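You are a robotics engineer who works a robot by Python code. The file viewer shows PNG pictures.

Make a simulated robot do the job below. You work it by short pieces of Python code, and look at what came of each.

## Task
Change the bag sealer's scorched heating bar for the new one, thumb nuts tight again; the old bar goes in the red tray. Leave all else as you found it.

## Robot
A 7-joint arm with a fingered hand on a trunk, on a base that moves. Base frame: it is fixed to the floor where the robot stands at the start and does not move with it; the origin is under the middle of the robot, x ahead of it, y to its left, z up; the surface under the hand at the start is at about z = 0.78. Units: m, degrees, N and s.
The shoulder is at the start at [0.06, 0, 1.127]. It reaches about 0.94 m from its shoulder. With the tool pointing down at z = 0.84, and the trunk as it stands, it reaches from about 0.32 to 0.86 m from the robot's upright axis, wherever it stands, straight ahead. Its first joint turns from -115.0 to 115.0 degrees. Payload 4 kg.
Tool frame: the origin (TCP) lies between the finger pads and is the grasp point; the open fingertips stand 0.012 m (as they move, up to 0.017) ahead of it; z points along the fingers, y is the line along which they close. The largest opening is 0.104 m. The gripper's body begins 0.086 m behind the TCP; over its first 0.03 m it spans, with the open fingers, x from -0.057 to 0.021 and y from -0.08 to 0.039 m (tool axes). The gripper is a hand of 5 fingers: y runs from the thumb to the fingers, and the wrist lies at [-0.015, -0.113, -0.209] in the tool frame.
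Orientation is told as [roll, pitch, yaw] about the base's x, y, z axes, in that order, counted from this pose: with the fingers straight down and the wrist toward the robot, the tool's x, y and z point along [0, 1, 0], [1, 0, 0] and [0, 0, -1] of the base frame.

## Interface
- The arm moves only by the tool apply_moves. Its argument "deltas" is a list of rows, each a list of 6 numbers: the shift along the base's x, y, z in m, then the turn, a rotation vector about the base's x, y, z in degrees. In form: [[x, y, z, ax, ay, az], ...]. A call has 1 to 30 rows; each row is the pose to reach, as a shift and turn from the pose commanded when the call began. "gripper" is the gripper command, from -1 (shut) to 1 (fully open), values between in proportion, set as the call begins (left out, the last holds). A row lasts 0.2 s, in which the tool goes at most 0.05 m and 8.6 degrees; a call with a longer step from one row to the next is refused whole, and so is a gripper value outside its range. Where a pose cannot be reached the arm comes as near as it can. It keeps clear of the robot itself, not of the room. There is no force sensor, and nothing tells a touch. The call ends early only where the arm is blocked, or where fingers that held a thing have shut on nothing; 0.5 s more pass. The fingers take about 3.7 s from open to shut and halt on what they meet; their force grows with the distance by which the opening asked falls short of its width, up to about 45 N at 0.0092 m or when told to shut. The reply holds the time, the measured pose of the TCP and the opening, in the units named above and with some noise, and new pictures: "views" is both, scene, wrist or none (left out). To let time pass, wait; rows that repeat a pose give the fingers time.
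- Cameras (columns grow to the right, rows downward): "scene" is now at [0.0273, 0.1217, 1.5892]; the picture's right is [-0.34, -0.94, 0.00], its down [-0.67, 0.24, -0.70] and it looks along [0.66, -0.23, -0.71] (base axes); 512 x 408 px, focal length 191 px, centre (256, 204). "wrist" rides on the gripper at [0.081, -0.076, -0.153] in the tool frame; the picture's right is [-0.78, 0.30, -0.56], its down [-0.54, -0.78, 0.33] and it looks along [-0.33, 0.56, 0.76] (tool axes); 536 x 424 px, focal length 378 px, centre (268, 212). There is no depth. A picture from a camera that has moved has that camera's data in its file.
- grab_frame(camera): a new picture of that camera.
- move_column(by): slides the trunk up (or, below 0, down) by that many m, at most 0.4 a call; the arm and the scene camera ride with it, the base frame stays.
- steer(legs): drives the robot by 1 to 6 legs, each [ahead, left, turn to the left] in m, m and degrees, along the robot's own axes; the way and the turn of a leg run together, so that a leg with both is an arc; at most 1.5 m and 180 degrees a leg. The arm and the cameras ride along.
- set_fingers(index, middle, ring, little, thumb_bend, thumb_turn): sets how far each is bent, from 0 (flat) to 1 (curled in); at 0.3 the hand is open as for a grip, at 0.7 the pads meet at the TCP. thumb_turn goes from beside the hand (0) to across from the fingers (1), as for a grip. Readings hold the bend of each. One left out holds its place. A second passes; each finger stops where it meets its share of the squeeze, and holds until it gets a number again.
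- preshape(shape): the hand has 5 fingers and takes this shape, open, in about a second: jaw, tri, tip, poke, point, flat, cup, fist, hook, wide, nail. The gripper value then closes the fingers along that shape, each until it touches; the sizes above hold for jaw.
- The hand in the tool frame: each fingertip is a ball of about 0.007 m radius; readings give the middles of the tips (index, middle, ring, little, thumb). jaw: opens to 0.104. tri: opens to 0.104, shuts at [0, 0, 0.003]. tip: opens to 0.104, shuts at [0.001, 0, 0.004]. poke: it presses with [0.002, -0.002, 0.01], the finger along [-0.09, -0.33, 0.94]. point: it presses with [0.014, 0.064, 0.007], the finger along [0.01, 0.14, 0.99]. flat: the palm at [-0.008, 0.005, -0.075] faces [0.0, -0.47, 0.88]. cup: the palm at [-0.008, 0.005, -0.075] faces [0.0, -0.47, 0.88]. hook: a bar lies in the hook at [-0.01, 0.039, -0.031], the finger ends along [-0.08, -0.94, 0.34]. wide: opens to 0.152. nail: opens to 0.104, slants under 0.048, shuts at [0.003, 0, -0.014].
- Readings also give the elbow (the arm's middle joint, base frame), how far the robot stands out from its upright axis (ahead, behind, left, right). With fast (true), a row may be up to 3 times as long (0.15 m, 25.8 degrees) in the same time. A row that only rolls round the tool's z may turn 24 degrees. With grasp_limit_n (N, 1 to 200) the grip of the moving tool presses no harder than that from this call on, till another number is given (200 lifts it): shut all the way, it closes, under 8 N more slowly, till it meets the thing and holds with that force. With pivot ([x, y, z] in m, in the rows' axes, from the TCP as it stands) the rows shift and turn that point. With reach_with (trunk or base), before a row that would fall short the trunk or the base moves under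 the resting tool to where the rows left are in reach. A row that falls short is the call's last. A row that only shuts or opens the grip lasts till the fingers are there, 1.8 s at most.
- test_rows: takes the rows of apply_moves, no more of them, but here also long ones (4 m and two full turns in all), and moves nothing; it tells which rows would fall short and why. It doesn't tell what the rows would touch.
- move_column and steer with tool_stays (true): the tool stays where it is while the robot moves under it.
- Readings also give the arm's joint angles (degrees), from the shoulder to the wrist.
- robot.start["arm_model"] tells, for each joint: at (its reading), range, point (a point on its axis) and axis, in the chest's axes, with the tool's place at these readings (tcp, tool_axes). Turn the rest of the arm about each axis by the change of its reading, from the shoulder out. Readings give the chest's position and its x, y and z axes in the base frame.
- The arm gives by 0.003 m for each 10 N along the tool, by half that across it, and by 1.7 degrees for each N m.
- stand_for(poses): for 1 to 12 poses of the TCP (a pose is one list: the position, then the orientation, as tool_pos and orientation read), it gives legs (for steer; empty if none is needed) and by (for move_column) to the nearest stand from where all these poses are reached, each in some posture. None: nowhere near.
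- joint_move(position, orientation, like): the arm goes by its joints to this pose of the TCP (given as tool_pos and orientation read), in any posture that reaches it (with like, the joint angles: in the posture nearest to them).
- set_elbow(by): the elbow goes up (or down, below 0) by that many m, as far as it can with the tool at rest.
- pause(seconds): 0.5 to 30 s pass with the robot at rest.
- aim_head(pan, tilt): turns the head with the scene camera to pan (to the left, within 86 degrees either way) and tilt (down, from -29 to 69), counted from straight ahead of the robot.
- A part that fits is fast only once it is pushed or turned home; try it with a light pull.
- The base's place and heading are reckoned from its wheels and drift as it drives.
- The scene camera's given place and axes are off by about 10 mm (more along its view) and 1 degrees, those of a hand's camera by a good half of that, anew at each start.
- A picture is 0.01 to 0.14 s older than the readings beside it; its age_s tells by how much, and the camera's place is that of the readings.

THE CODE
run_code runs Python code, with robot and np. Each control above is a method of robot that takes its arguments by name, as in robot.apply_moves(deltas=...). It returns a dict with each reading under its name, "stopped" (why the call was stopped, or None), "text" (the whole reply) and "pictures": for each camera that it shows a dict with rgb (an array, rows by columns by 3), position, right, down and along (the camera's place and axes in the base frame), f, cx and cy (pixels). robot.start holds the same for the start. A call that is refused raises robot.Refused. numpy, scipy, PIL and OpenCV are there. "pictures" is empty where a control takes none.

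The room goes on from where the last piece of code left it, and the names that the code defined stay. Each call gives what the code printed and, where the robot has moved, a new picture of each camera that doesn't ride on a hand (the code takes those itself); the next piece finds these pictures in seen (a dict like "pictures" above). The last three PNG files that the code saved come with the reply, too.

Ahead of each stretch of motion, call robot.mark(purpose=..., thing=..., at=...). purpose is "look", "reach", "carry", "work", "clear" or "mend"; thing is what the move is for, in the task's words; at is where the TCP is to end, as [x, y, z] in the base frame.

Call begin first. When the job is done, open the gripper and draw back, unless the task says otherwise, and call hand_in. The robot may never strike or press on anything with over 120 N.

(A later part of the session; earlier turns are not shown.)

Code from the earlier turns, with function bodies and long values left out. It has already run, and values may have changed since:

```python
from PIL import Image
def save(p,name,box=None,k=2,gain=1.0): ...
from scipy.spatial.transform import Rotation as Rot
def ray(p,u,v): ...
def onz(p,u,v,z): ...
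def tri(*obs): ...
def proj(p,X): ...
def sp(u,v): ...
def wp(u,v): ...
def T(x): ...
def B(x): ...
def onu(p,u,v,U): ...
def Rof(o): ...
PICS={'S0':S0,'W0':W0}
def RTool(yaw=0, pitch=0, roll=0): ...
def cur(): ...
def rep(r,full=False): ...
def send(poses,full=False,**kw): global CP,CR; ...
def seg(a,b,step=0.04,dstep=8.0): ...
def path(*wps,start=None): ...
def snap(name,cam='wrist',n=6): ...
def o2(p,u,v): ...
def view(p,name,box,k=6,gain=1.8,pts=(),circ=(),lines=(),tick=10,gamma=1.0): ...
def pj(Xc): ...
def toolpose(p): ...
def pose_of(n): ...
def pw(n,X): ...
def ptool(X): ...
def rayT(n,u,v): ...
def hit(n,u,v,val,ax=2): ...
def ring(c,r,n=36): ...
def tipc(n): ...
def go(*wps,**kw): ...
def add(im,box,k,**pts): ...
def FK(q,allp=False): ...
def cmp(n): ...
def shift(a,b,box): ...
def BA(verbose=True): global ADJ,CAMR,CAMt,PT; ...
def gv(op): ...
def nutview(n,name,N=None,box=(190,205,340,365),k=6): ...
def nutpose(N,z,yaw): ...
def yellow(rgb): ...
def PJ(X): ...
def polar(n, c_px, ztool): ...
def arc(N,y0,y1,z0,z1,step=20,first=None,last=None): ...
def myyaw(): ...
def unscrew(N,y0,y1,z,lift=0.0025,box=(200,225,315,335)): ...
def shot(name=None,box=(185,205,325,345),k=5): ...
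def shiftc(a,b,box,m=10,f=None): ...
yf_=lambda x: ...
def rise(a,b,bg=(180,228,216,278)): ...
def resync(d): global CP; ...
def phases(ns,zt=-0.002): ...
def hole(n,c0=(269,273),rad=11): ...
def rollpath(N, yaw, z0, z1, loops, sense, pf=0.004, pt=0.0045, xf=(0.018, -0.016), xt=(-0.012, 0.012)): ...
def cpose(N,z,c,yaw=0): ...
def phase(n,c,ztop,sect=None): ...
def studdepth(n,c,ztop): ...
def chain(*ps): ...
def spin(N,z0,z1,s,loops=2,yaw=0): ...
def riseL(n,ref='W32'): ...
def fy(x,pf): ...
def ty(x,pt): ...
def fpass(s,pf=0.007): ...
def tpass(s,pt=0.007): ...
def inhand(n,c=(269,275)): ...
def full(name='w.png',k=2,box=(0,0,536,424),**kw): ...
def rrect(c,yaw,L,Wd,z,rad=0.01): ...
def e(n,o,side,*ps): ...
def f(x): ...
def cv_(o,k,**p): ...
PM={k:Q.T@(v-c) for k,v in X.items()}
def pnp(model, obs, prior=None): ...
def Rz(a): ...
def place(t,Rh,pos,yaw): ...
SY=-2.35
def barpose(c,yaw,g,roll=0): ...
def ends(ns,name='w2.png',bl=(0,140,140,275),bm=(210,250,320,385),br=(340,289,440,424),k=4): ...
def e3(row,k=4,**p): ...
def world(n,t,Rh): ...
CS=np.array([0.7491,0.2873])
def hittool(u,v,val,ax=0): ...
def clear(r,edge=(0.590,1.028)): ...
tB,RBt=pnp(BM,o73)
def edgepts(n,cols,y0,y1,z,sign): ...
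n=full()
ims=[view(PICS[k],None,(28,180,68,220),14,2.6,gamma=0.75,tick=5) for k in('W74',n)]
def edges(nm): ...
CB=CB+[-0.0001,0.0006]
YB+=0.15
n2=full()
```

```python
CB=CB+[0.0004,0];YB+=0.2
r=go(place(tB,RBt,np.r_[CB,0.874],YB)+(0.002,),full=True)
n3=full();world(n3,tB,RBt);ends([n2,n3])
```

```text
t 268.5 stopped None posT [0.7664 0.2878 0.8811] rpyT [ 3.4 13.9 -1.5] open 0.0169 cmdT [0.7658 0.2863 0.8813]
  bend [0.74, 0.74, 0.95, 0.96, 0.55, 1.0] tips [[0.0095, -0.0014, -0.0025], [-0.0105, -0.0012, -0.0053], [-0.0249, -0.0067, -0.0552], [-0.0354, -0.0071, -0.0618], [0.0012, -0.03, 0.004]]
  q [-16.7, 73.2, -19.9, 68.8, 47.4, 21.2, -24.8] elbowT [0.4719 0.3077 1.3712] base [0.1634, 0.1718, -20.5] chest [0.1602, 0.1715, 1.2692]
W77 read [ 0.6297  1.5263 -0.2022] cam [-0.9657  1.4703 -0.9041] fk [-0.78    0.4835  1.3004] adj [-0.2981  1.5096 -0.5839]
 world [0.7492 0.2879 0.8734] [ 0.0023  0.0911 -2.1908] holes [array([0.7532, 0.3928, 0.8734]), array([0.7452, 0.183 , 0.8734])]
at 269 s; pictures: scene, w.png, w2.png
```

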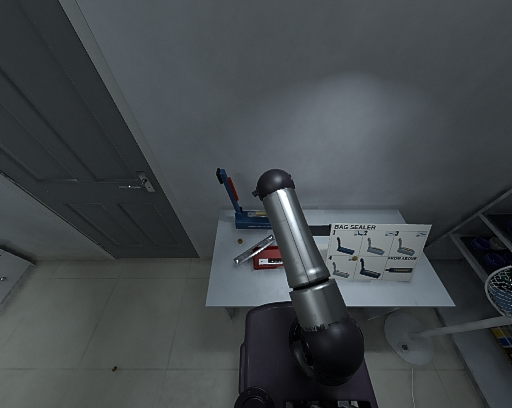

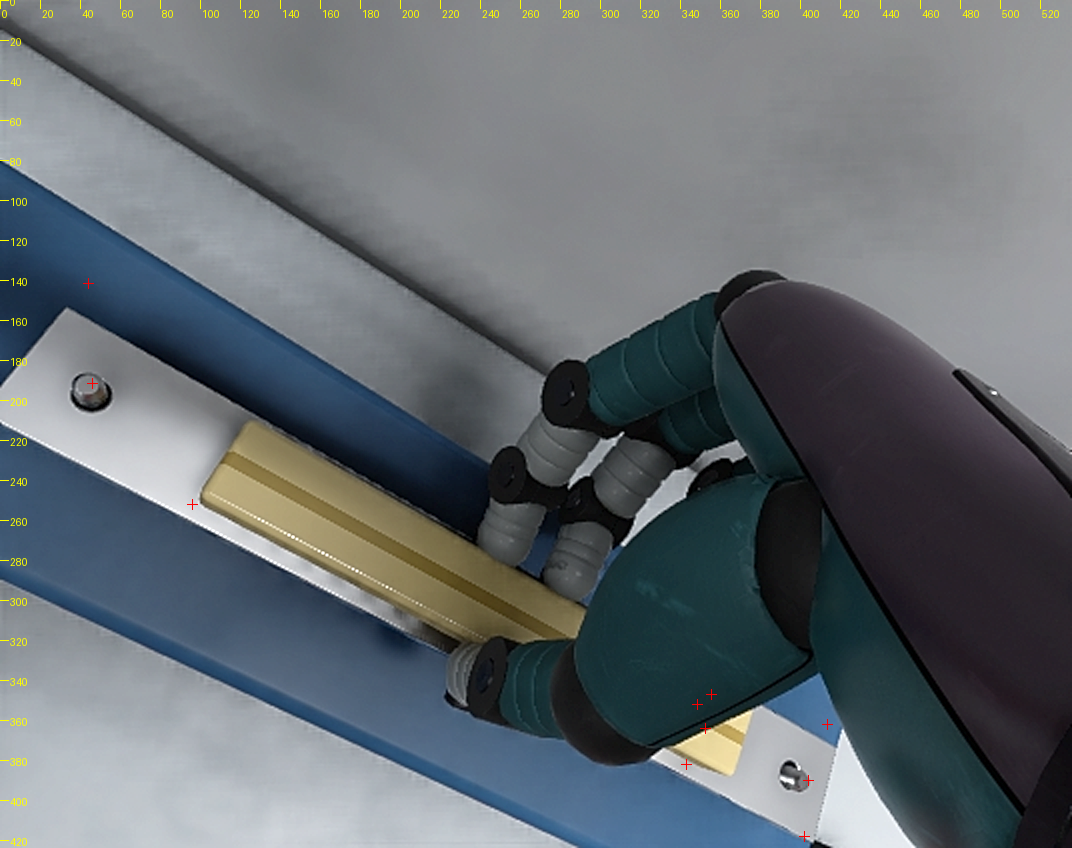

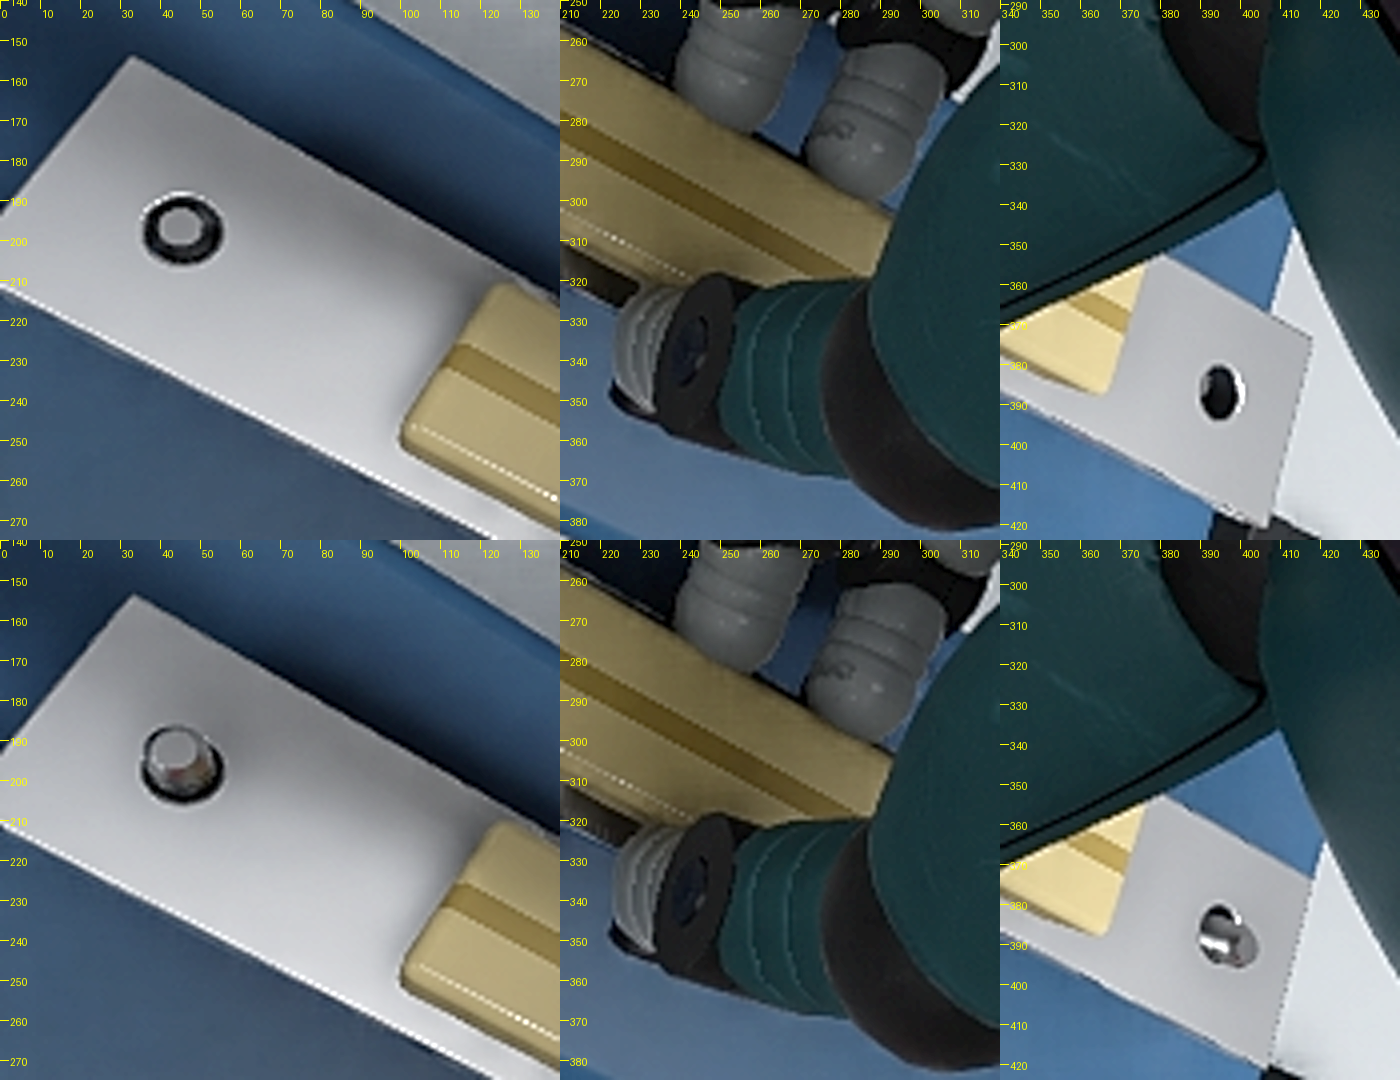

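```python
r=go(place(tB,RBt,np.r_[CB,0.8565],YB)+(0.0035,),full=True)
n4=full();world(n4,tB,RBt)
robot.mark(purpose='clear',thing='new heating bar',at=list(B([0.765,0.287,0.90])))
r=robot.set_fingers(thumb_bend=0.45);rep(r,True)
p0,R1=cur()
r=go((p0+[0.003,0,0.005],R1),(p0+[0.003,0,0.035],R1,0.016),full=True)
n5=full();ends([n4,n5])
```

```text
t 269.9 stopped None posT [0.765  0.2869 0.8651] rpyT [ 3.4 13.9 -1.5] open 0.0169 cmdT [0.7658 0.2863 0.8638]
  bend [0.74, 0.74, 0.95, 0.96, 0.55, 1.0] tips [[0.0095, -0.0014, -0.0025], [-0.0105, -0.0012, -0.0053], [-0.0249, -0.0067, -0.0552], [-0.0354, -0.0071, -0.0618], [0.0012, -0.03, 0.004]]
  q [-16.0, 75.3, -19.1, 67.4, 47.5, 20.3, -25.0] elbowT [0.4766 0.3064 1.3557] base [0.1634, 0.1718, -20.5] chest [0.1602, 0.1715, 1.2692]
W78 read [-0.737   0.6032  1.2978] cam [0.1367 0.4881 0.7959] fk [-0.9182 -0.9147  2.2793] adj [-0.5025  0.5257  1.0151]
 world [0.749  0.2869 0.8576] [-0.0209  0.1395 -2.1889] holes [array([0.753 , 0.3918, 0.8575]), array([0.745 , 0.182 , 0.8576])]
t 271.3 stopped None posT [0.7672 0.2868 0.8645] rpyT [ 3.4 14.  -1.5] open 0.0269 cmdT [0.7658 0.2863 0.8638]
  bend [0.74, 0.74, 0.95, 0.96, 0.52, 1.0] tips [[0.0095, -0.0014, -0.0025], [-0.0105, -0.0012, -0.0053], [-0.0249, -0.0067, -0.0552], [-0.0354, -0.0071, -0.0618], [-0.0003, -0.0414, 0.0036]]
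  q [-16.0, 75.5, -19.1, 67.2, 47.4, 20.4, -24.9] elbowT [0.4738 0.3063 1.3575] base [0.1634, 0.1718, -20.5] chest [0.1601, 0.1716, 1.2692]
t 272.4 stopped None posT [0.7692 0.2863 0.8993] rpyT [ 3.4 13.9 -1.5] open 0.0264 cmdT [0.7688 0.2863 0.8988]
  bend [0.74, 0.74, 0.95, 0.96, 0.54, 1.0] tips [[0.0095, -0.0014, -0.0025], [-0.0105, -0.0012, -0.0053], [-0.0249, -0.0067, -0.0552], [-0.0354, -0.0071, -0.0618], [-0.0003, -0.0414, 0.0036]]
  q [-17.1, 71.3, -20.8, 69.4, 46.1, 22.8, -23.4] elbowT [0.4645 0.3115 1.381 ] base [0.1634, 0.1718, -20.5] chest [0.16, 0.1716, 1.2692]
W79 read [0.3897 0.0832 0.4978] cam [-0.189  -0.1348 -0.0041] fk [-1.7595 -0.539   1.2132] adj [-0.0657 -0.0009  0.2032]
at 272 s; pictures: scene, w.png, w2.png
```

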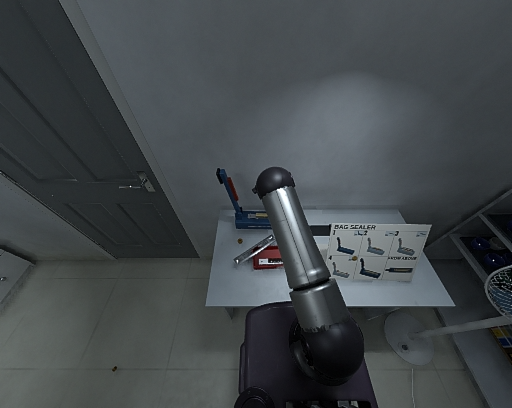

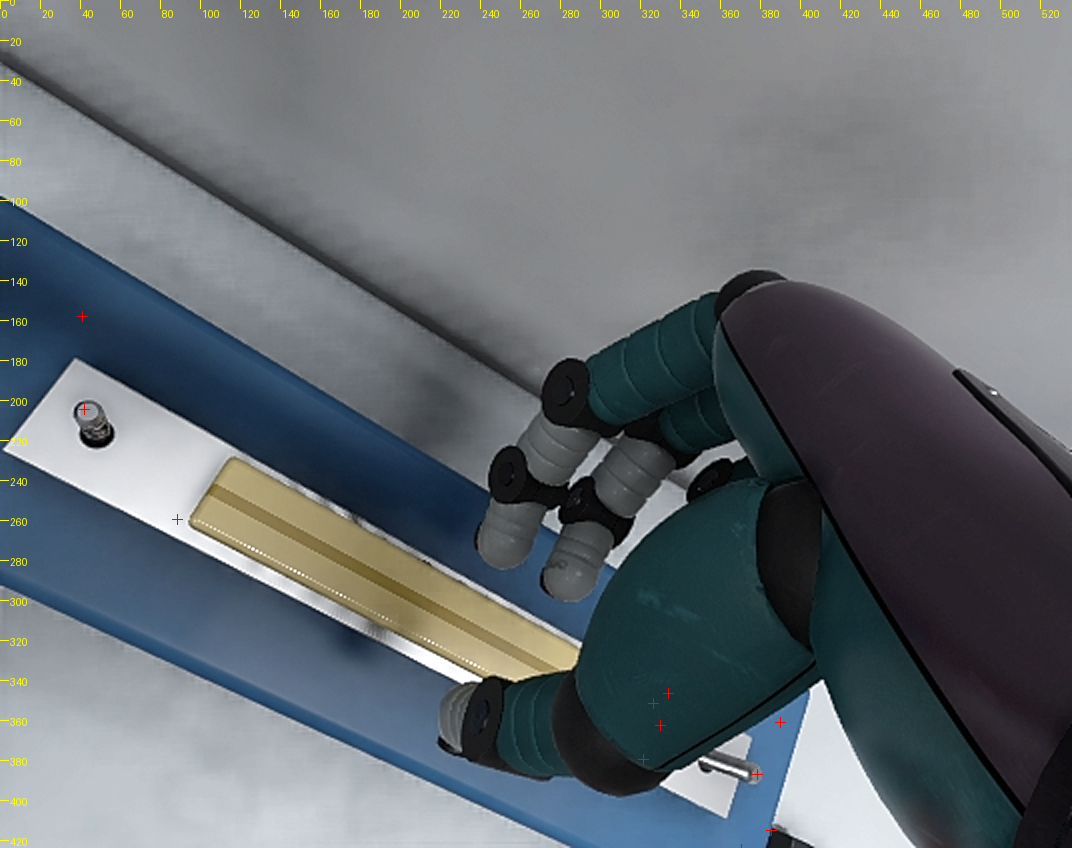

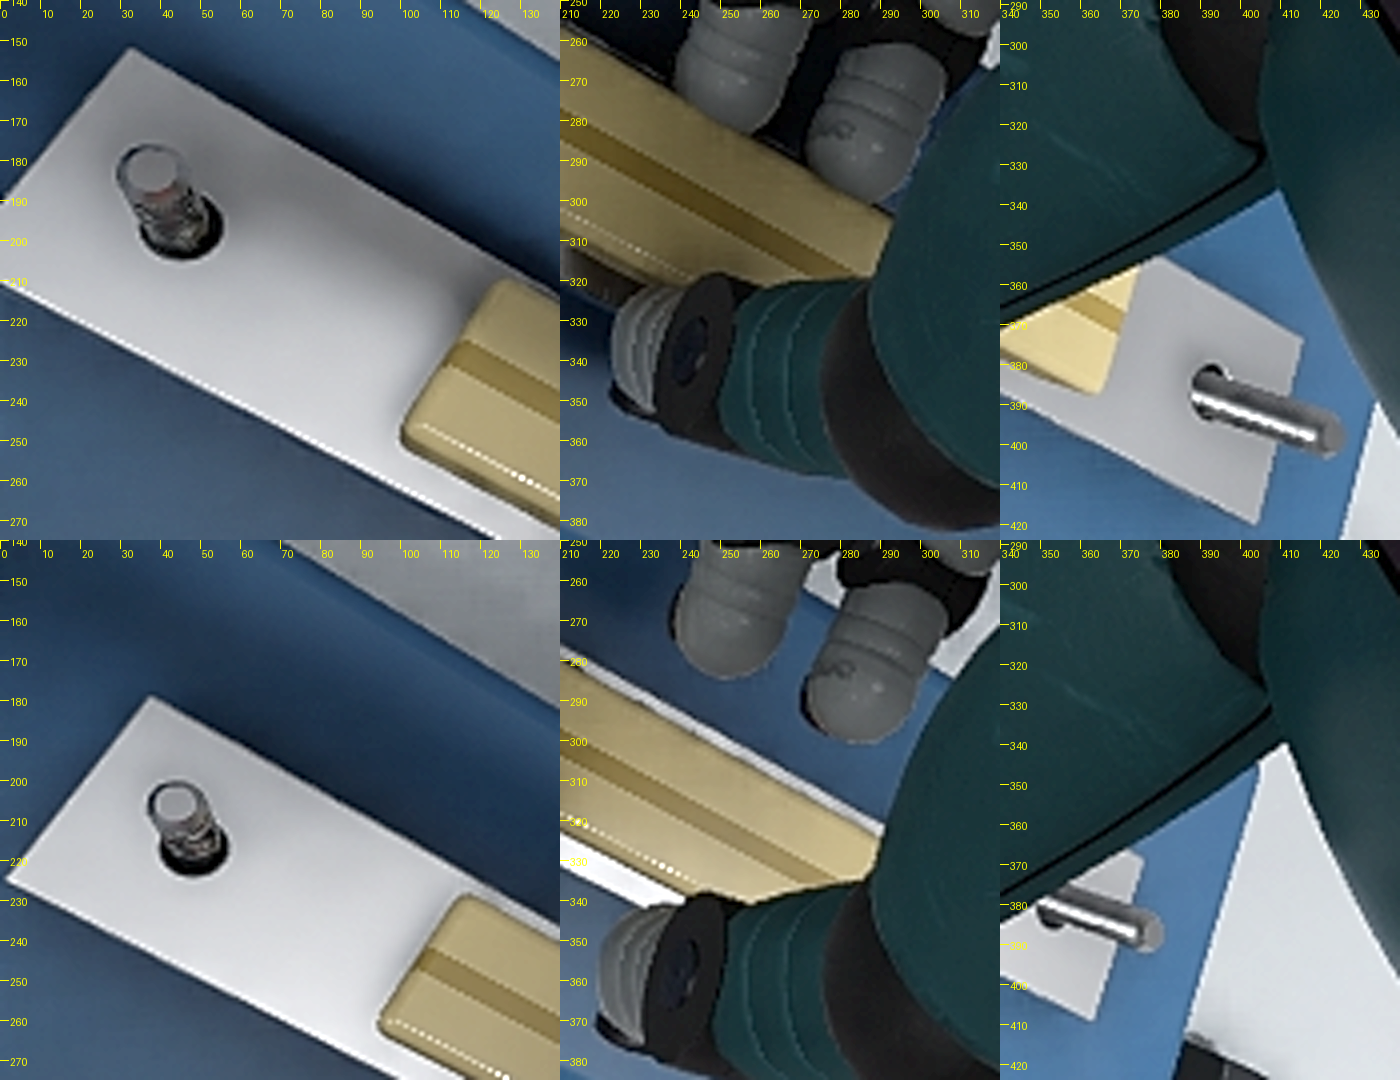

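```python
o57={k:tuple(np.array(v)/2) for k,v in dict(hL=(145.5,287),BL=(126,171),wBL=(297,339),wFL=(249,413),hR=(787,719),FR=(816,810)).items()}
t_,R2=pnp(PM,o57);world('W57',t_,R2);p_,R1=pose_of('W57');cP=p_+R1@t_;yP=Rot.from_matrix(R1@R2).as_euler('xyz',degrees=True)[2]
print(hit('W68',251.2,113.5,cP[2]),hit('W66',278.3,90.7,cP[2]))
print('studs',[hit('W79',*v,0.881) for v in e3(1,a=(177,803),b=(1153,933)).values()],[hit('W78',*v,0.881) for v in e3(0,a=(151,172),b=(1331,437)).values()])
robot.mark(purpose='reach',thing='clamp plate',at=list(B(cP)))
RG=RTool(yP,-1.5,0.2)
r=go(([0.72,0.305,0.91],RTool(7,9,2)),([0.60,0.35,0.885],RTool(30,0,0)),([cP[0],cP[1],0.86],RG,0.025),([cP[0],cP[1],0.848],RG),gripper=gv(0.054),grasp_limit_n=12,full=True)
n=full()
```

```text
pose(ahead,left,up mm | r p y) [0.9 0.  1.9] [4.41 4.02 0.36] sd [0.2 0.1 0.3] [0.17 0.66 0.12] cost 1.9
 world [0.5659 0.3644 0.827 ] [-0.3253  0.7692 34.9936] holes [array([0.5057, 0.4504, 0.8264]), array([0.6261, 0.2784, 0.8276])]
[0.6252 0.2787 0.827 ] [0.6262 0.2781 0.827 ]
studs [array([0.7541, 0.3915, 0.881 ]), array([0.7456, 0.1825, 0.881 ])] [array([0.7528, 0.3923, 0.881 ]), array([0.7444, 0.1835, 0.881 ])]
t 274.7 stopped None posT [0.5659 0.3642 0.85  ] rpyT [-0.  -1.3 34.9] open 0.0523 cmdT [0.5659 0.3644 0.848 ]
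  bend [0.49, 0.49, 0.95, 0.96, 0.51, 1.0] tips [[0.0086, 0.0338, 0.0046], [-0.0073, 0.0339, 0.0035], [-0.0249, -0.0067, -0.0552], [-0.0354, -0.0071, -0.0618], [-0.0005, -0.0352, 0.0033]]
  q [20.7, 76.3, 33.9, 111.3, 4.7, -30.1, -59.0] elbowT [0.4657 0.0909 1.3484] base [0.1634, 0.1718, -20.5] chest [0.1593, 0.1723, 1.2678]
W80 read [-0.0204 -0.2196  2.    ] cam [0.4337 0.2302 1.1602] fk [-0.5731 -0.3062  3.0646] adj [ 0.0466 -0.3789  1.514 ]
at 275 s; pictures: scene, w.png
```

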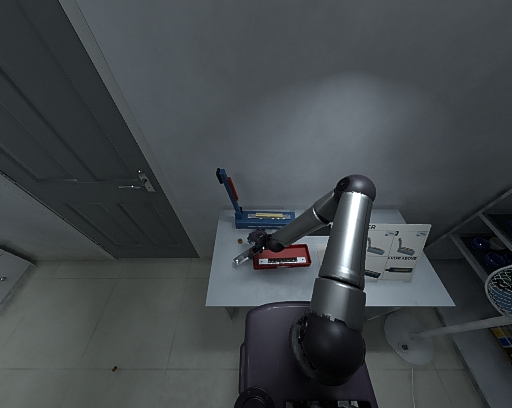

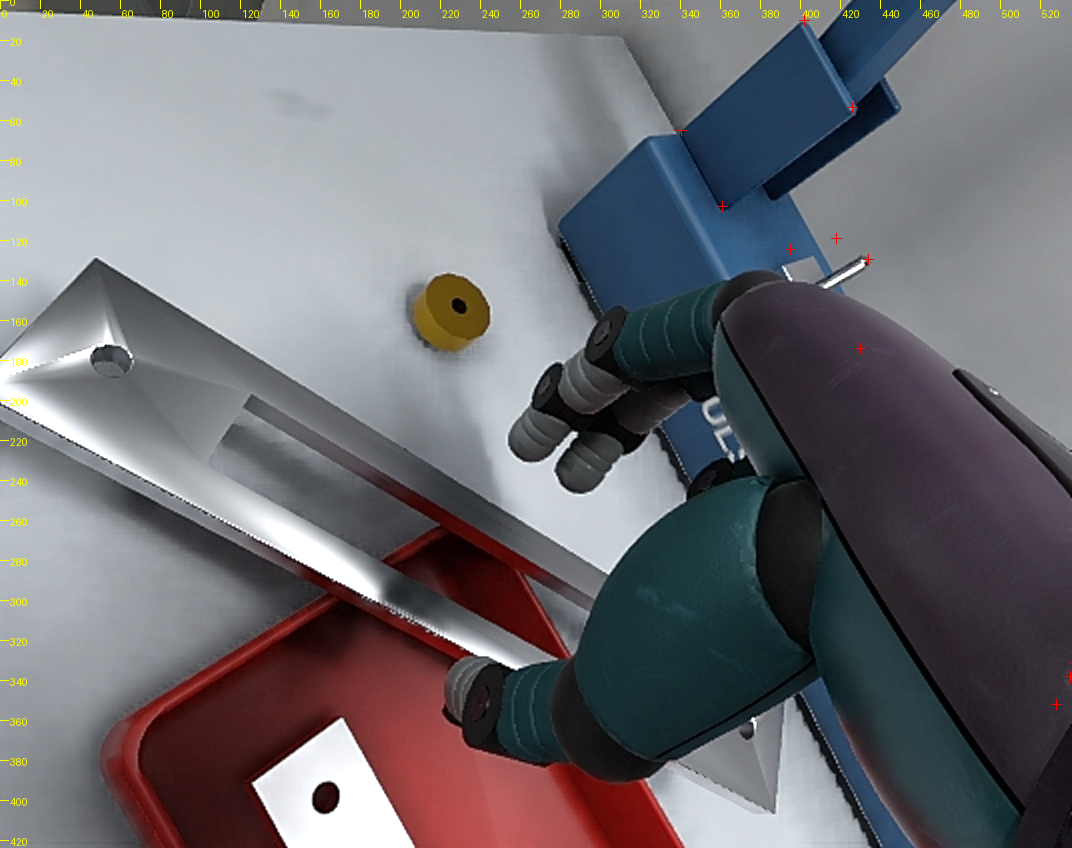

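```python
print(hit('W80',56,180,cP[2]),hit('W80',374,364.3,cP[2]))
r=go(([cP[0],cP[1],0.831],RG,0.009),([cP[0],cP[1],0.8250],RG,0.003),full=True)
n1=full()
o=None
p_,R1=pose_of(n1);print('plate top above TCP',cP[2]-p_[2])
```

```text
[0.5048 0.4502 0.827 ] [0.6261 0.2769 0.827 ]
t 275.8 stopped None posT [0.5653 0.3655 0.826 ] rpyT [-0.  -1.3 34.9] open 0.0523 cmdT [0.5659 0.3644 0.825 ]
  bend [0.49, 0.49, 0.95, 0.96, 0.51, 1.0] tips [[0.0086, 0.0338, 0.0046], [-0.0073, 0.0339, 0.0035], [-0.0249, -0.0067, -0.0552], [-0.0354, -0.0071, -0.0618], [-0.0005, -0.0352, 0.0033]]
  q [20.9, 81.1, 33.6, 108.5, 3.0, -31.2, -60.2] elbowT [0.4714 0.0885 1.3231] base [0.1634, 0.1718, -20.5] chest [0.1591, 0.1707, 1.2686]
W81 read [-0.5932  1.0618  1.    ] cam [-1.1642  0.8192  0.7602] fk [-1.4931  0.729  -0.0413] adj [-0.9871  0.619   0.8434]
plate top above TCP 0.001136154068600792
at 276 s; pictures: scene, w.png
```

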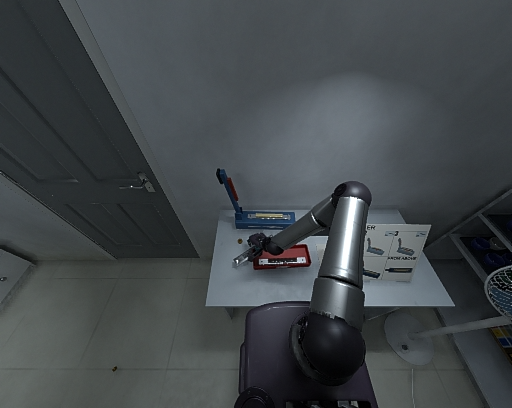

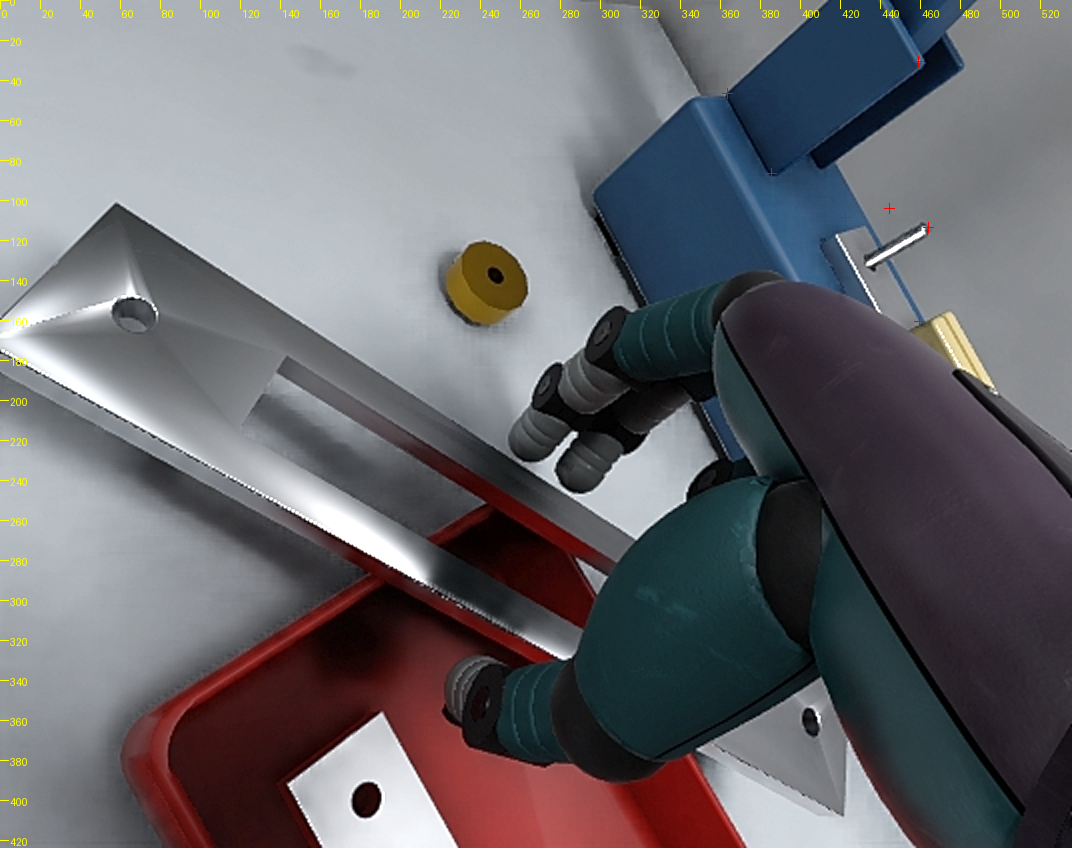

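```python
g=np.array([cP[0]+0.0005,cP[1]-0.001,0.825])
r=send([(g,RG)]*2,gripper=gv(0.025),full=True)
n1=full()
robot.mark(purpose='carry',thing='clamp plate',at=list(B([CS[0],CS[1],0.864])))
r=go((g+[0,0,0.008],RG,0.004),(g+[0,0,0.025],RG,0.009),full=True)
n2=full()
def endsP(ns): ends(ns,bl=(20,85,160,220),bm=(210,215,320,350))
def p3(row,k=4,**p):
    o={}
    for n,(x,y) in p.items():
        y-=540*row;o[n]=(20+x/k,85+y/k) if x<560 else (340+(x-1000)/k,289+y/k)
    return o
endsP([n1,n2])
```

```text
t 276.7 stopped None posT [0.5653 0.3648 0.8248] rpyT [ 0.  -1.4 34.9] open 0.0391 cmdT [0.5664 0.3634 0.825 ]
  bend [0.54, 0.55, 0.97, 0.98, 0.56, 1.0] tips [[0.0087, 0.0271, 0.004], [-0.0088, 0.027, 0.0028], [-0.0251, -0.0071, -0.0575], [-0.0364, -0.0084, -0.0643], [-0.0001, -0.0256, 0.0032]]
  q [21.1, 81.2, 33.6, 108.4, 2.8, -31.0, -60.2] elbowT [0.4687 0.089  1.3256] base [0.1634, 0.1718, -20.5] chest [0.159, 0.1709, 1.2686]
W82 read [-1.0759  1.4295 -0.2   ] cam [-2.0055  0.418   0.1602] fk [-1.7831  0.8879 -0.5972] adj [-1.5296  0.6466  0.0255]
t 278.2 stopped None posT [0.5651 0.3641 0.8506] rpyT [-0.  -1.3 34.9] open 0.0371 cmdT [0.5664 0.3634 0.85  ]
  bend [0.55, 0.56, 1.0, 1.0, 0.56, 1.0] tips [[0.0092, 0.0251, 0.0045], [-0.0082, 0.0257, 0.0043], [-0.0253, -0.0045, -0.0657], [-0.0373, -0.0051, -0.0701], [0.0006, -0.0264, 0.0026]]
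  q [21.0, 76.5, 34.1, 111.3, 4.9, -30.1, -59.5] elbowT [0.4649 0.0915 1.35  ] base [0.1634, 0.1718, -20.5] chest [0.1592, 0.1707, 1.2686]
W83 read [-1.2466  0.7289  0.6   ] cam [-1.6037 -0.3935  0.1602] fk [-1.3248  0.1538  0.64  ] adj [-1.5785 -0.2428  0.3226]
at 278 s; pictures: scene, w.png, w2.png
```

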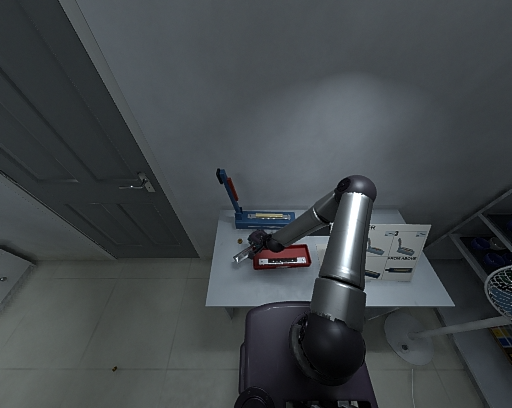

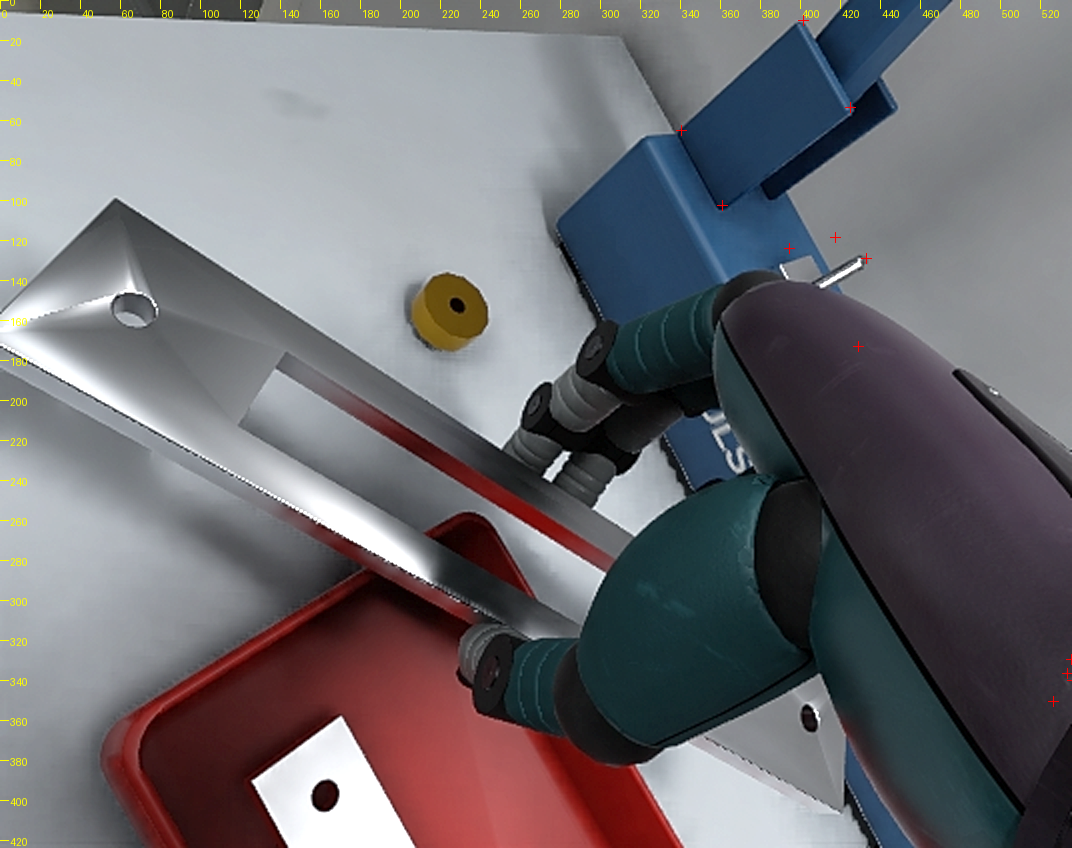

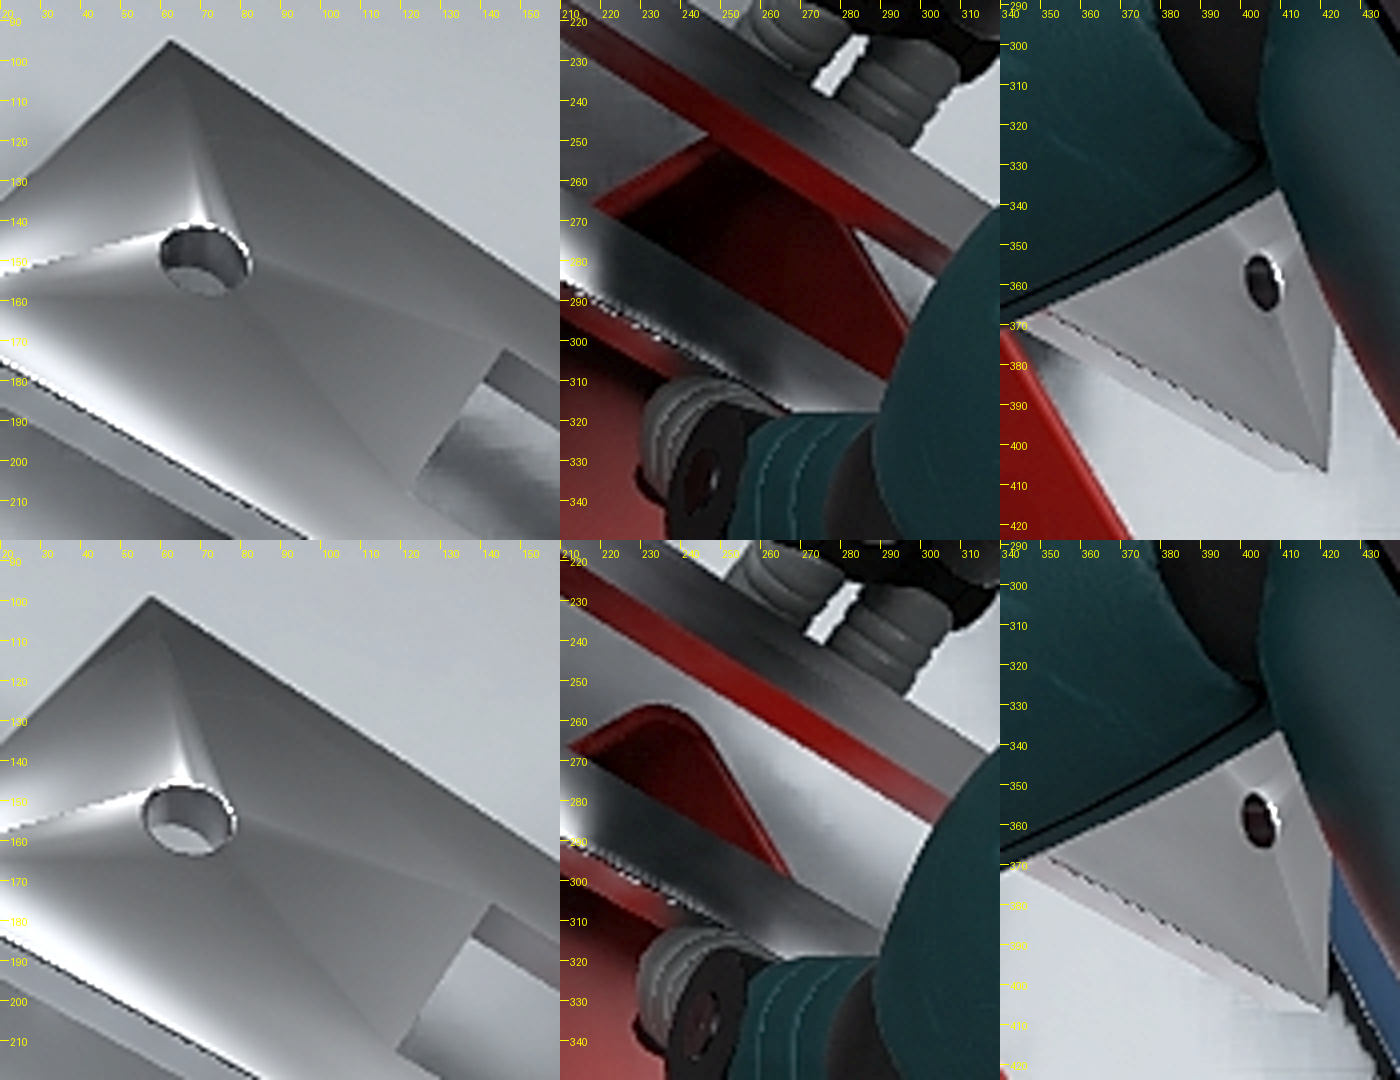

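```python
o83=p3(1,hL=(188,819),BL=(152,595),wBL=(492,902),wFL=(396,1051),hR=(1260,820),FR=(1327,1009))
tP,RPt=pnp(PM,o83);world('W83',tP,RPt)
CS=np.array([0.7491,0.2872])
r=go(place(tP,RPt,[0.59,0.355,0.89],30)+(0.028,),place(tP,RPt,[0.68,0.31,0.915],9)+(0.033,),place(tP,RPt,[0.742,0.288,0.913],-1.5)+(0.028,),place(tP,RPt,np.r_[CS,0.905],SY),place(tP,RPt,np.r_[CS,0.8935],SY)+(0.004,),full=True)
n3=full();endsP([n2,n3]);world(n3,tP,RPt)
def edges2(nm,z=0.848):
    out=[]
    for u0,sg,vs in((0.7929,1,(0.42,0.41,0.40,0.39)),(0.709,-1,(0.39,0.36,0.33,0.30,0.27,0.24))):
        uv=[pw(nm,[u0+(v-0.34)*0.0405,v,z]) for v in vs];uv=[q for q in uv if 3<q[0]<530 and 12<q[1]<410]
        if len(uv)<2: continue
        P=edgepts(nm,[int(q[0]) for q in uv],[int(q[1])-10 for q in uv],[int(q[1])+10 for q in uv],z,sg);k=np.polyfit(P[:,1],P[:,0],1)
        print(nm,-np.degrees(np.arctan(k[0])).round(2),np.polyval(k,0.34).round(4),((P[:,0]-np.polyval(k,P[:,1]))*1e3).round(2))
```

```text
pose(ahead,left,up mm | r p y) [0.5 0.1 1.9] [-0.26  2.3   0.25] sd [0.2 0.1 0.3] [0.19 0.73 0.1 ] cost 1.3
 world [0.5651 0.3635 0.8522] [-0.2086  1.0241 35.1581] holes [array([0.5046, 0.4494, 0.8518]), array([0.6256, 0.2777, 0.8526])]
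t 281.2 stopped None posT [0.7497 0.2879 0.8923] rpyT [-0.  -2.6 -2.6] open 0.0371 cmdT [0.7487 0.2871 0.8916]
  bend [0.56, 0.56, 1.0, 1.0, 0.56, 1.0] tips [[0.0078, 0.0259, 0.0044], [-0.0089, 0.0263, 0.0044], [-0.0253, -0.0045, -0.0657], [-0.0373, -0.0051, -0.0701], [0.0016, -0.0259, 0.0027]]
  q [8.4, 69.0, 22.6, 87.1, 47.8, -23.7, -57.2] elbowT [0.4699 0.1623 1.3934] base [0.1634, 0.1718, -20.5] chest [0.1602, 0.1714, 1.2678]
W84 read [0.963  0.7439 0.6761] cam [-1.2276  0.0938  0.8633] fk [-1.7144  0.1856  2.7389] adj [0.297  0.1401 1.1521]
 world [0.7494 0.2873 0.8947] [-0.204  -0.3324 -2.3412] holes [array([0.7537, 0.3923, 0.8943]), array([0.7451, 0.1824, 0.895 ])]
at 281 s; pictures: scene, w.png, w2.png
```

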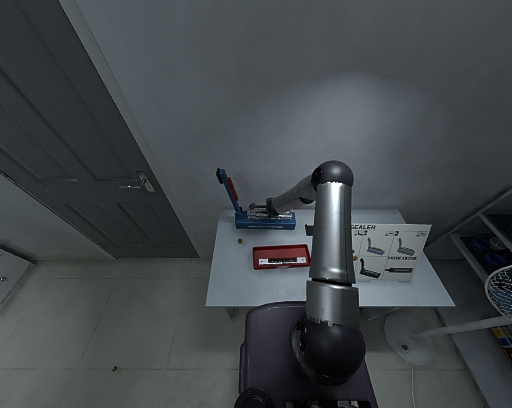

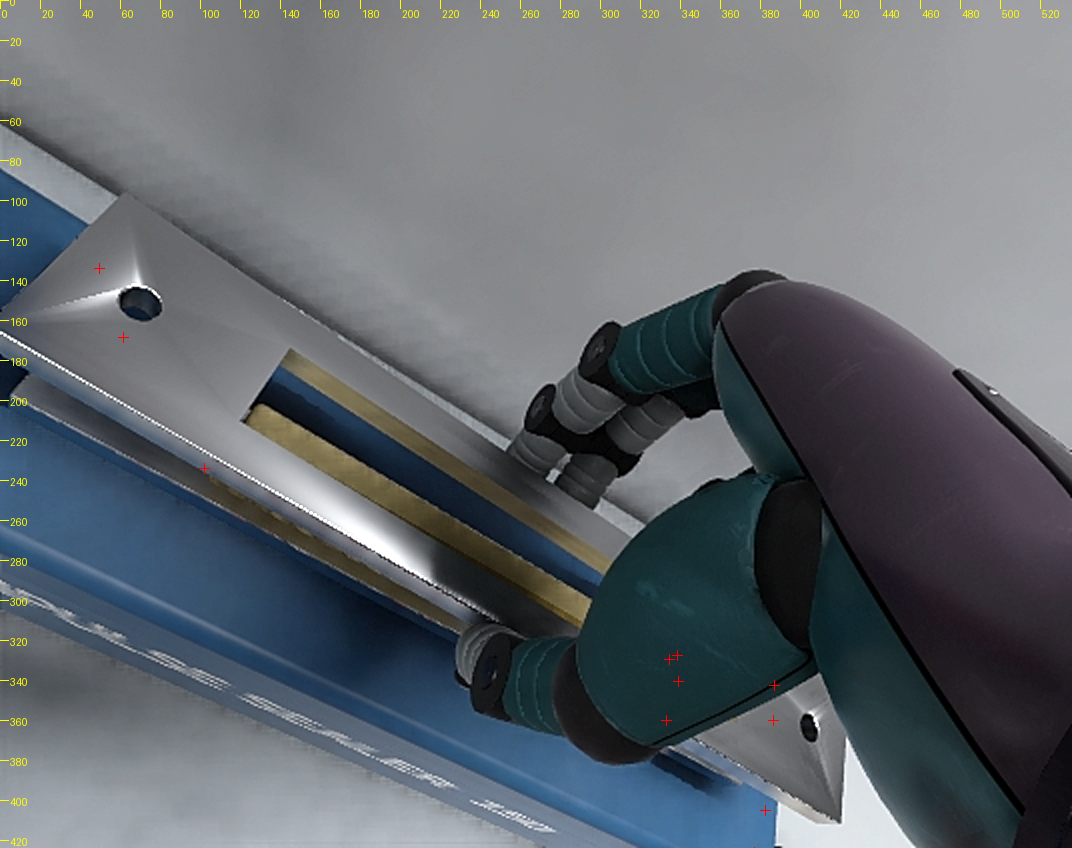

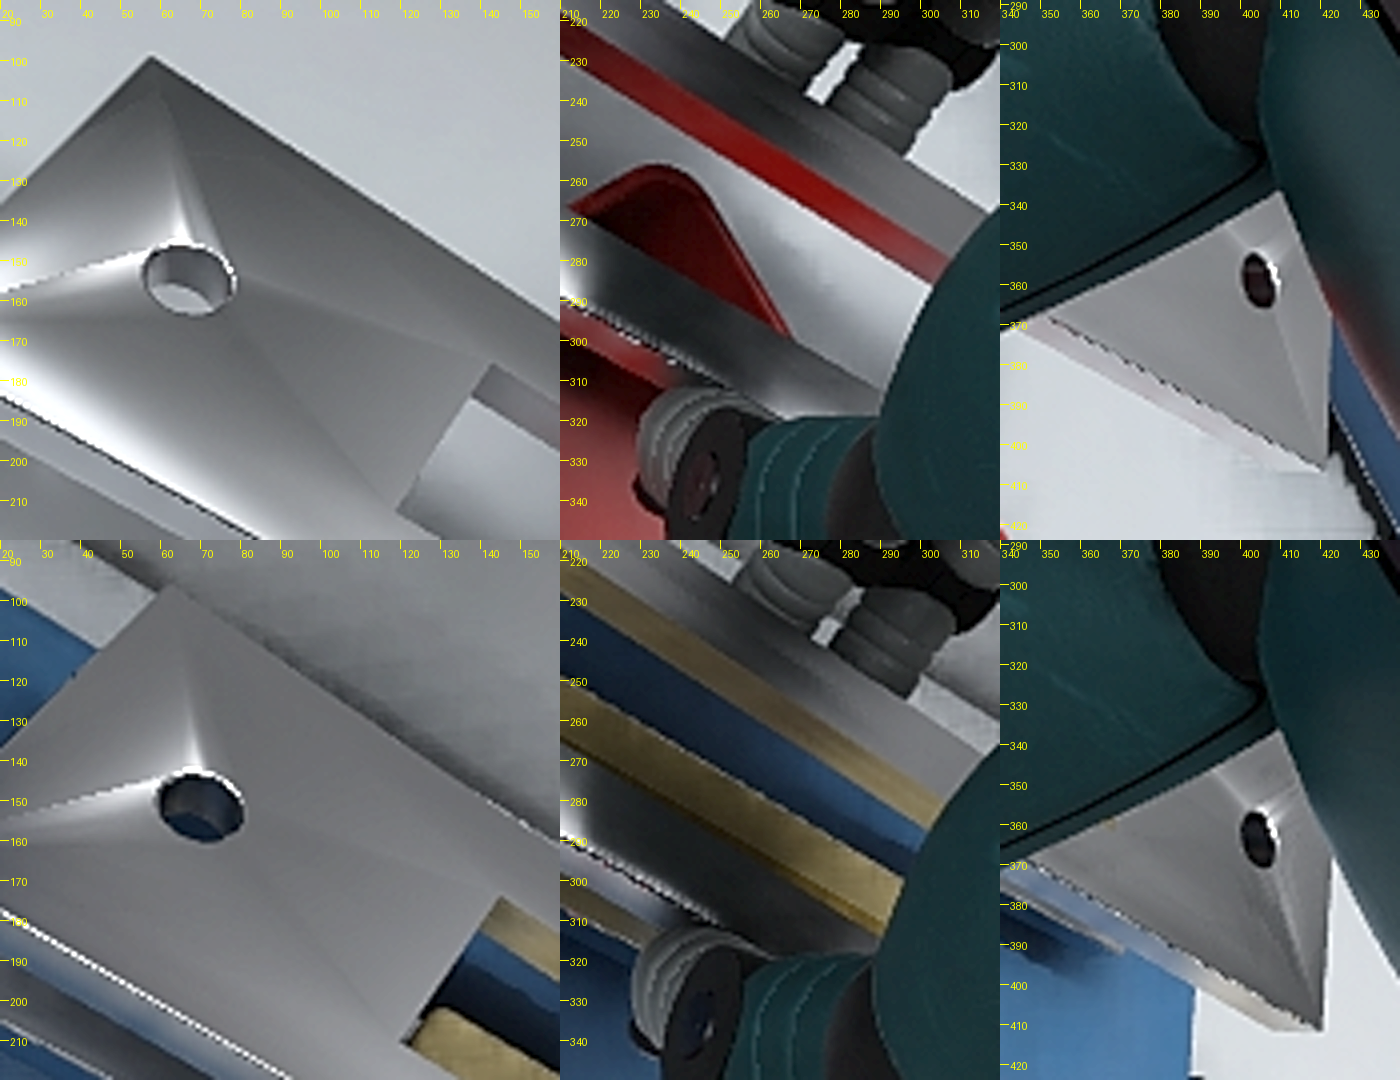

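```python
o84=p3(1,hL=(200,805),BL=(170,582),wBL=(500,895),wFL=(400,1042),hR=(1260,838),FR=(1324,1031))
tP,RPt=pnp(PM,o84);world('W84',tP,RPt)
def edges2(nm,z=0.848):
    for cols,ys,sg in[((5,15,25,35),None,1),((10,60,110,160,210,260),None,-1)]:
        u0=0.7929 if sg>0 else 0.709;L=np.array([pw(nm,[u0+(v-0.34)*0.0405,v,z]) for v in np.linspace(0.47,0.15,30)]);ys=[int(np.interp(c,L[:,0],L[:,1])) for c in cols]
        P=edgepts(nm,cols,[y-8 for y in ys],[y+8 for y in ys],z,sg);k=np.polyfit(P[:,1],P[:,0],1)
        print(nm,-np.degrees(np.arctan(k[0])).round(2),(P[:,0]-(P[:,1]-0.34)*0.0405).round(4))
edges2('W84')
o79=e3(1,FL=(5,879),FR=(1095,1021),BL=(150,694));print({k:hit('W79',*v,0.858) for k,v in o79.items()})
Image.fromarray(np.hstack([view(PICS['W84'],None,b,14,2.0,gamma=0.8,tick=5) for b in((0,180,30,215),(355,375,395,410),(115,192,145,227))])).save('w2.png')
```

```text
pose(ahead,left,up mm | r p y) [-0.   0.1  2.2] [-0.24  1.41 -0.98] sd [0.2 0.1 0.3] [0.2  0.74 0.1 ] cost 2.4
 world [0.7489 0.2873 0.895 ] [-0.1319 -1.2185 -3.569 ] holes [array([0.7554, 0.3921, 0.8947]), array([0.7423, 0.1825, 0.8952])]
W84 -2.34 [0.7935 0.7935 0.7936 0.7935]
W84 -2.18 [0.7091 0.7091 0.7091 0.7092 0.7094 0.7094]
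{'FL': array([0.7398, 0.4062, 0.858 ]), 'FR': array([0.7307, 0.1683, 0.858 ]), 'BL': array([0.7674, 0.4052, 0.858 ])}
at 281 s; pictures: w2.png
```

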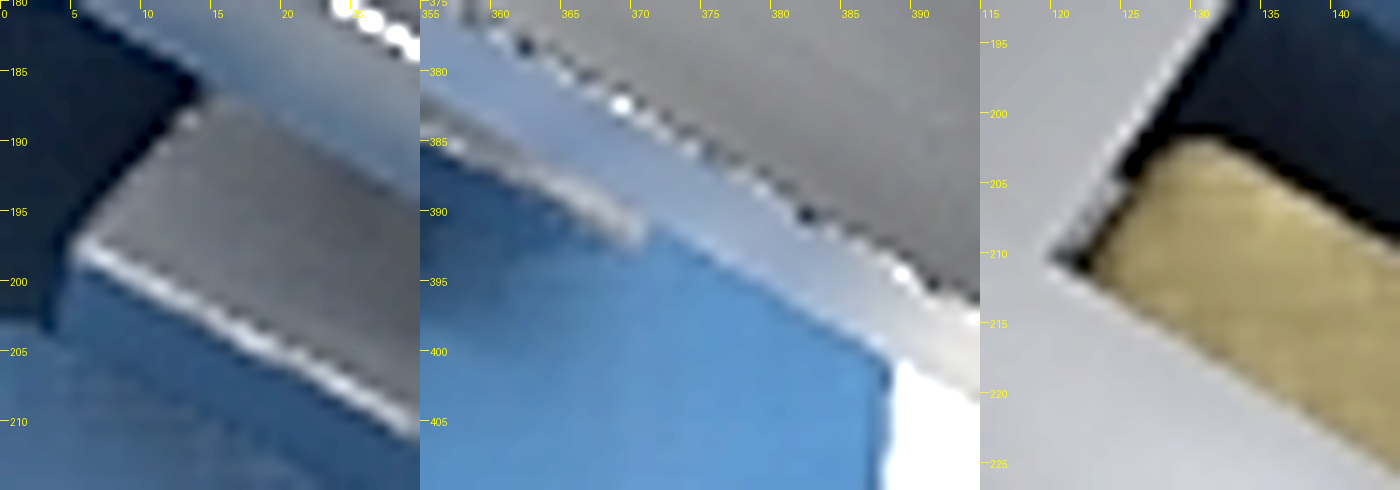

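```python
def perr(nm,FL,FR,obs):
    sL=hit(nm,*FL,0.858)[:2]+[0.0143,-0.0147];sR=hit(nm,*FR,0.858)[:2]+[0.0149,0.0142]
    t_,R2=pnp(PM,obs);p_,R1=pose_of(nm);h=[p_+R1@(t_+R2@np.array([0,s,-0.008])) for s in(0.105,-0.105)]
    eL,eR=sL-h[0][:2],sR-h[1][:2];print('stud-hole mm',eL*1e3,eR*1e3,'z',h[0][2],h[1][2]);return t_,R2,eL,eR
tP,RPt,eL,eR=perr('W84',(4.8,198.2),(371,392.7),o84)
def nudge(t_,Rh,dxy,dyaw,dz,dpitch=0):
    p0,R1=cur();c=p0+R1@t_;Rn=Rot.from_euler('yz',[dpitch,dyaw],degrees=True).as_matrix()@R1;return c+np.r_[dxy,dz]-Rn@t_,Rn
dy=-np.degrees((eL[0]-eR[0])/0.21);print((eL+eR)/2,dy)
a=nudge(tP,RPt,(eL+eR)/2,dy,-0.0035,0.8)
r=go(a+(0.002,),full=True)
n=full();endsP(['W84',n])
Image.fromarray(np.hstack([view(PICS[n],None,b,14,2.0,gamma=0.8,tick=5) for b in((0,180,30,215),(355,375,395,410))])).save('w3.png')
```

```text
pose(ahead,left,up mm | r p y) [-0.   0.1  2.2] [-0.24  1.41 -0.98] sd [0.2 0.1 0.3] [0.2  0.74 0.1 ] cost 2.4
stud-hole mm [-1.4469 -0.4514] [3.4082 0.8873] z 0.8867216544531813 0.8872049780222034
[0.001  0.0002] 1.3246767928309977
t 282.1 stopped None posT [0.7488 0.2879 0.8893] rpyT [ 0.  -1.5 -1.3] open 0.0372 cmdT [0.7496 0.2873 0.8881]
  bend [0.56, 0.56, 1.0, 1.0, 0.56, 1.0] tips [[0.0089, 0.0263, 0.0041], [-0.0089, 0.0263, 0.0044], [-0.0253, -0.0045, -0.0657], [-0.0373, -0.0051, -0.0701], [-0.0001, -0.0267, 0.0034]]
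  q [7.5, 69.1, 21.2, 86.0, 49.8, -21.2, -59.3] elbowT [0.473  0.1706 1.3951] base [0.1634, 0.1718, -20.5] chest [0.1602, 0.1715, 1.2678]
W85 read [-0.8426  0.5329  1.1772] cam [-2.0561  0.8138  0.3851] fk [-2.371   1.0908  2.7098] adj [-1.5951  0.3913  0.8597]
at 282 s; pictures: scene, w.png, w2.png, w3.png
```

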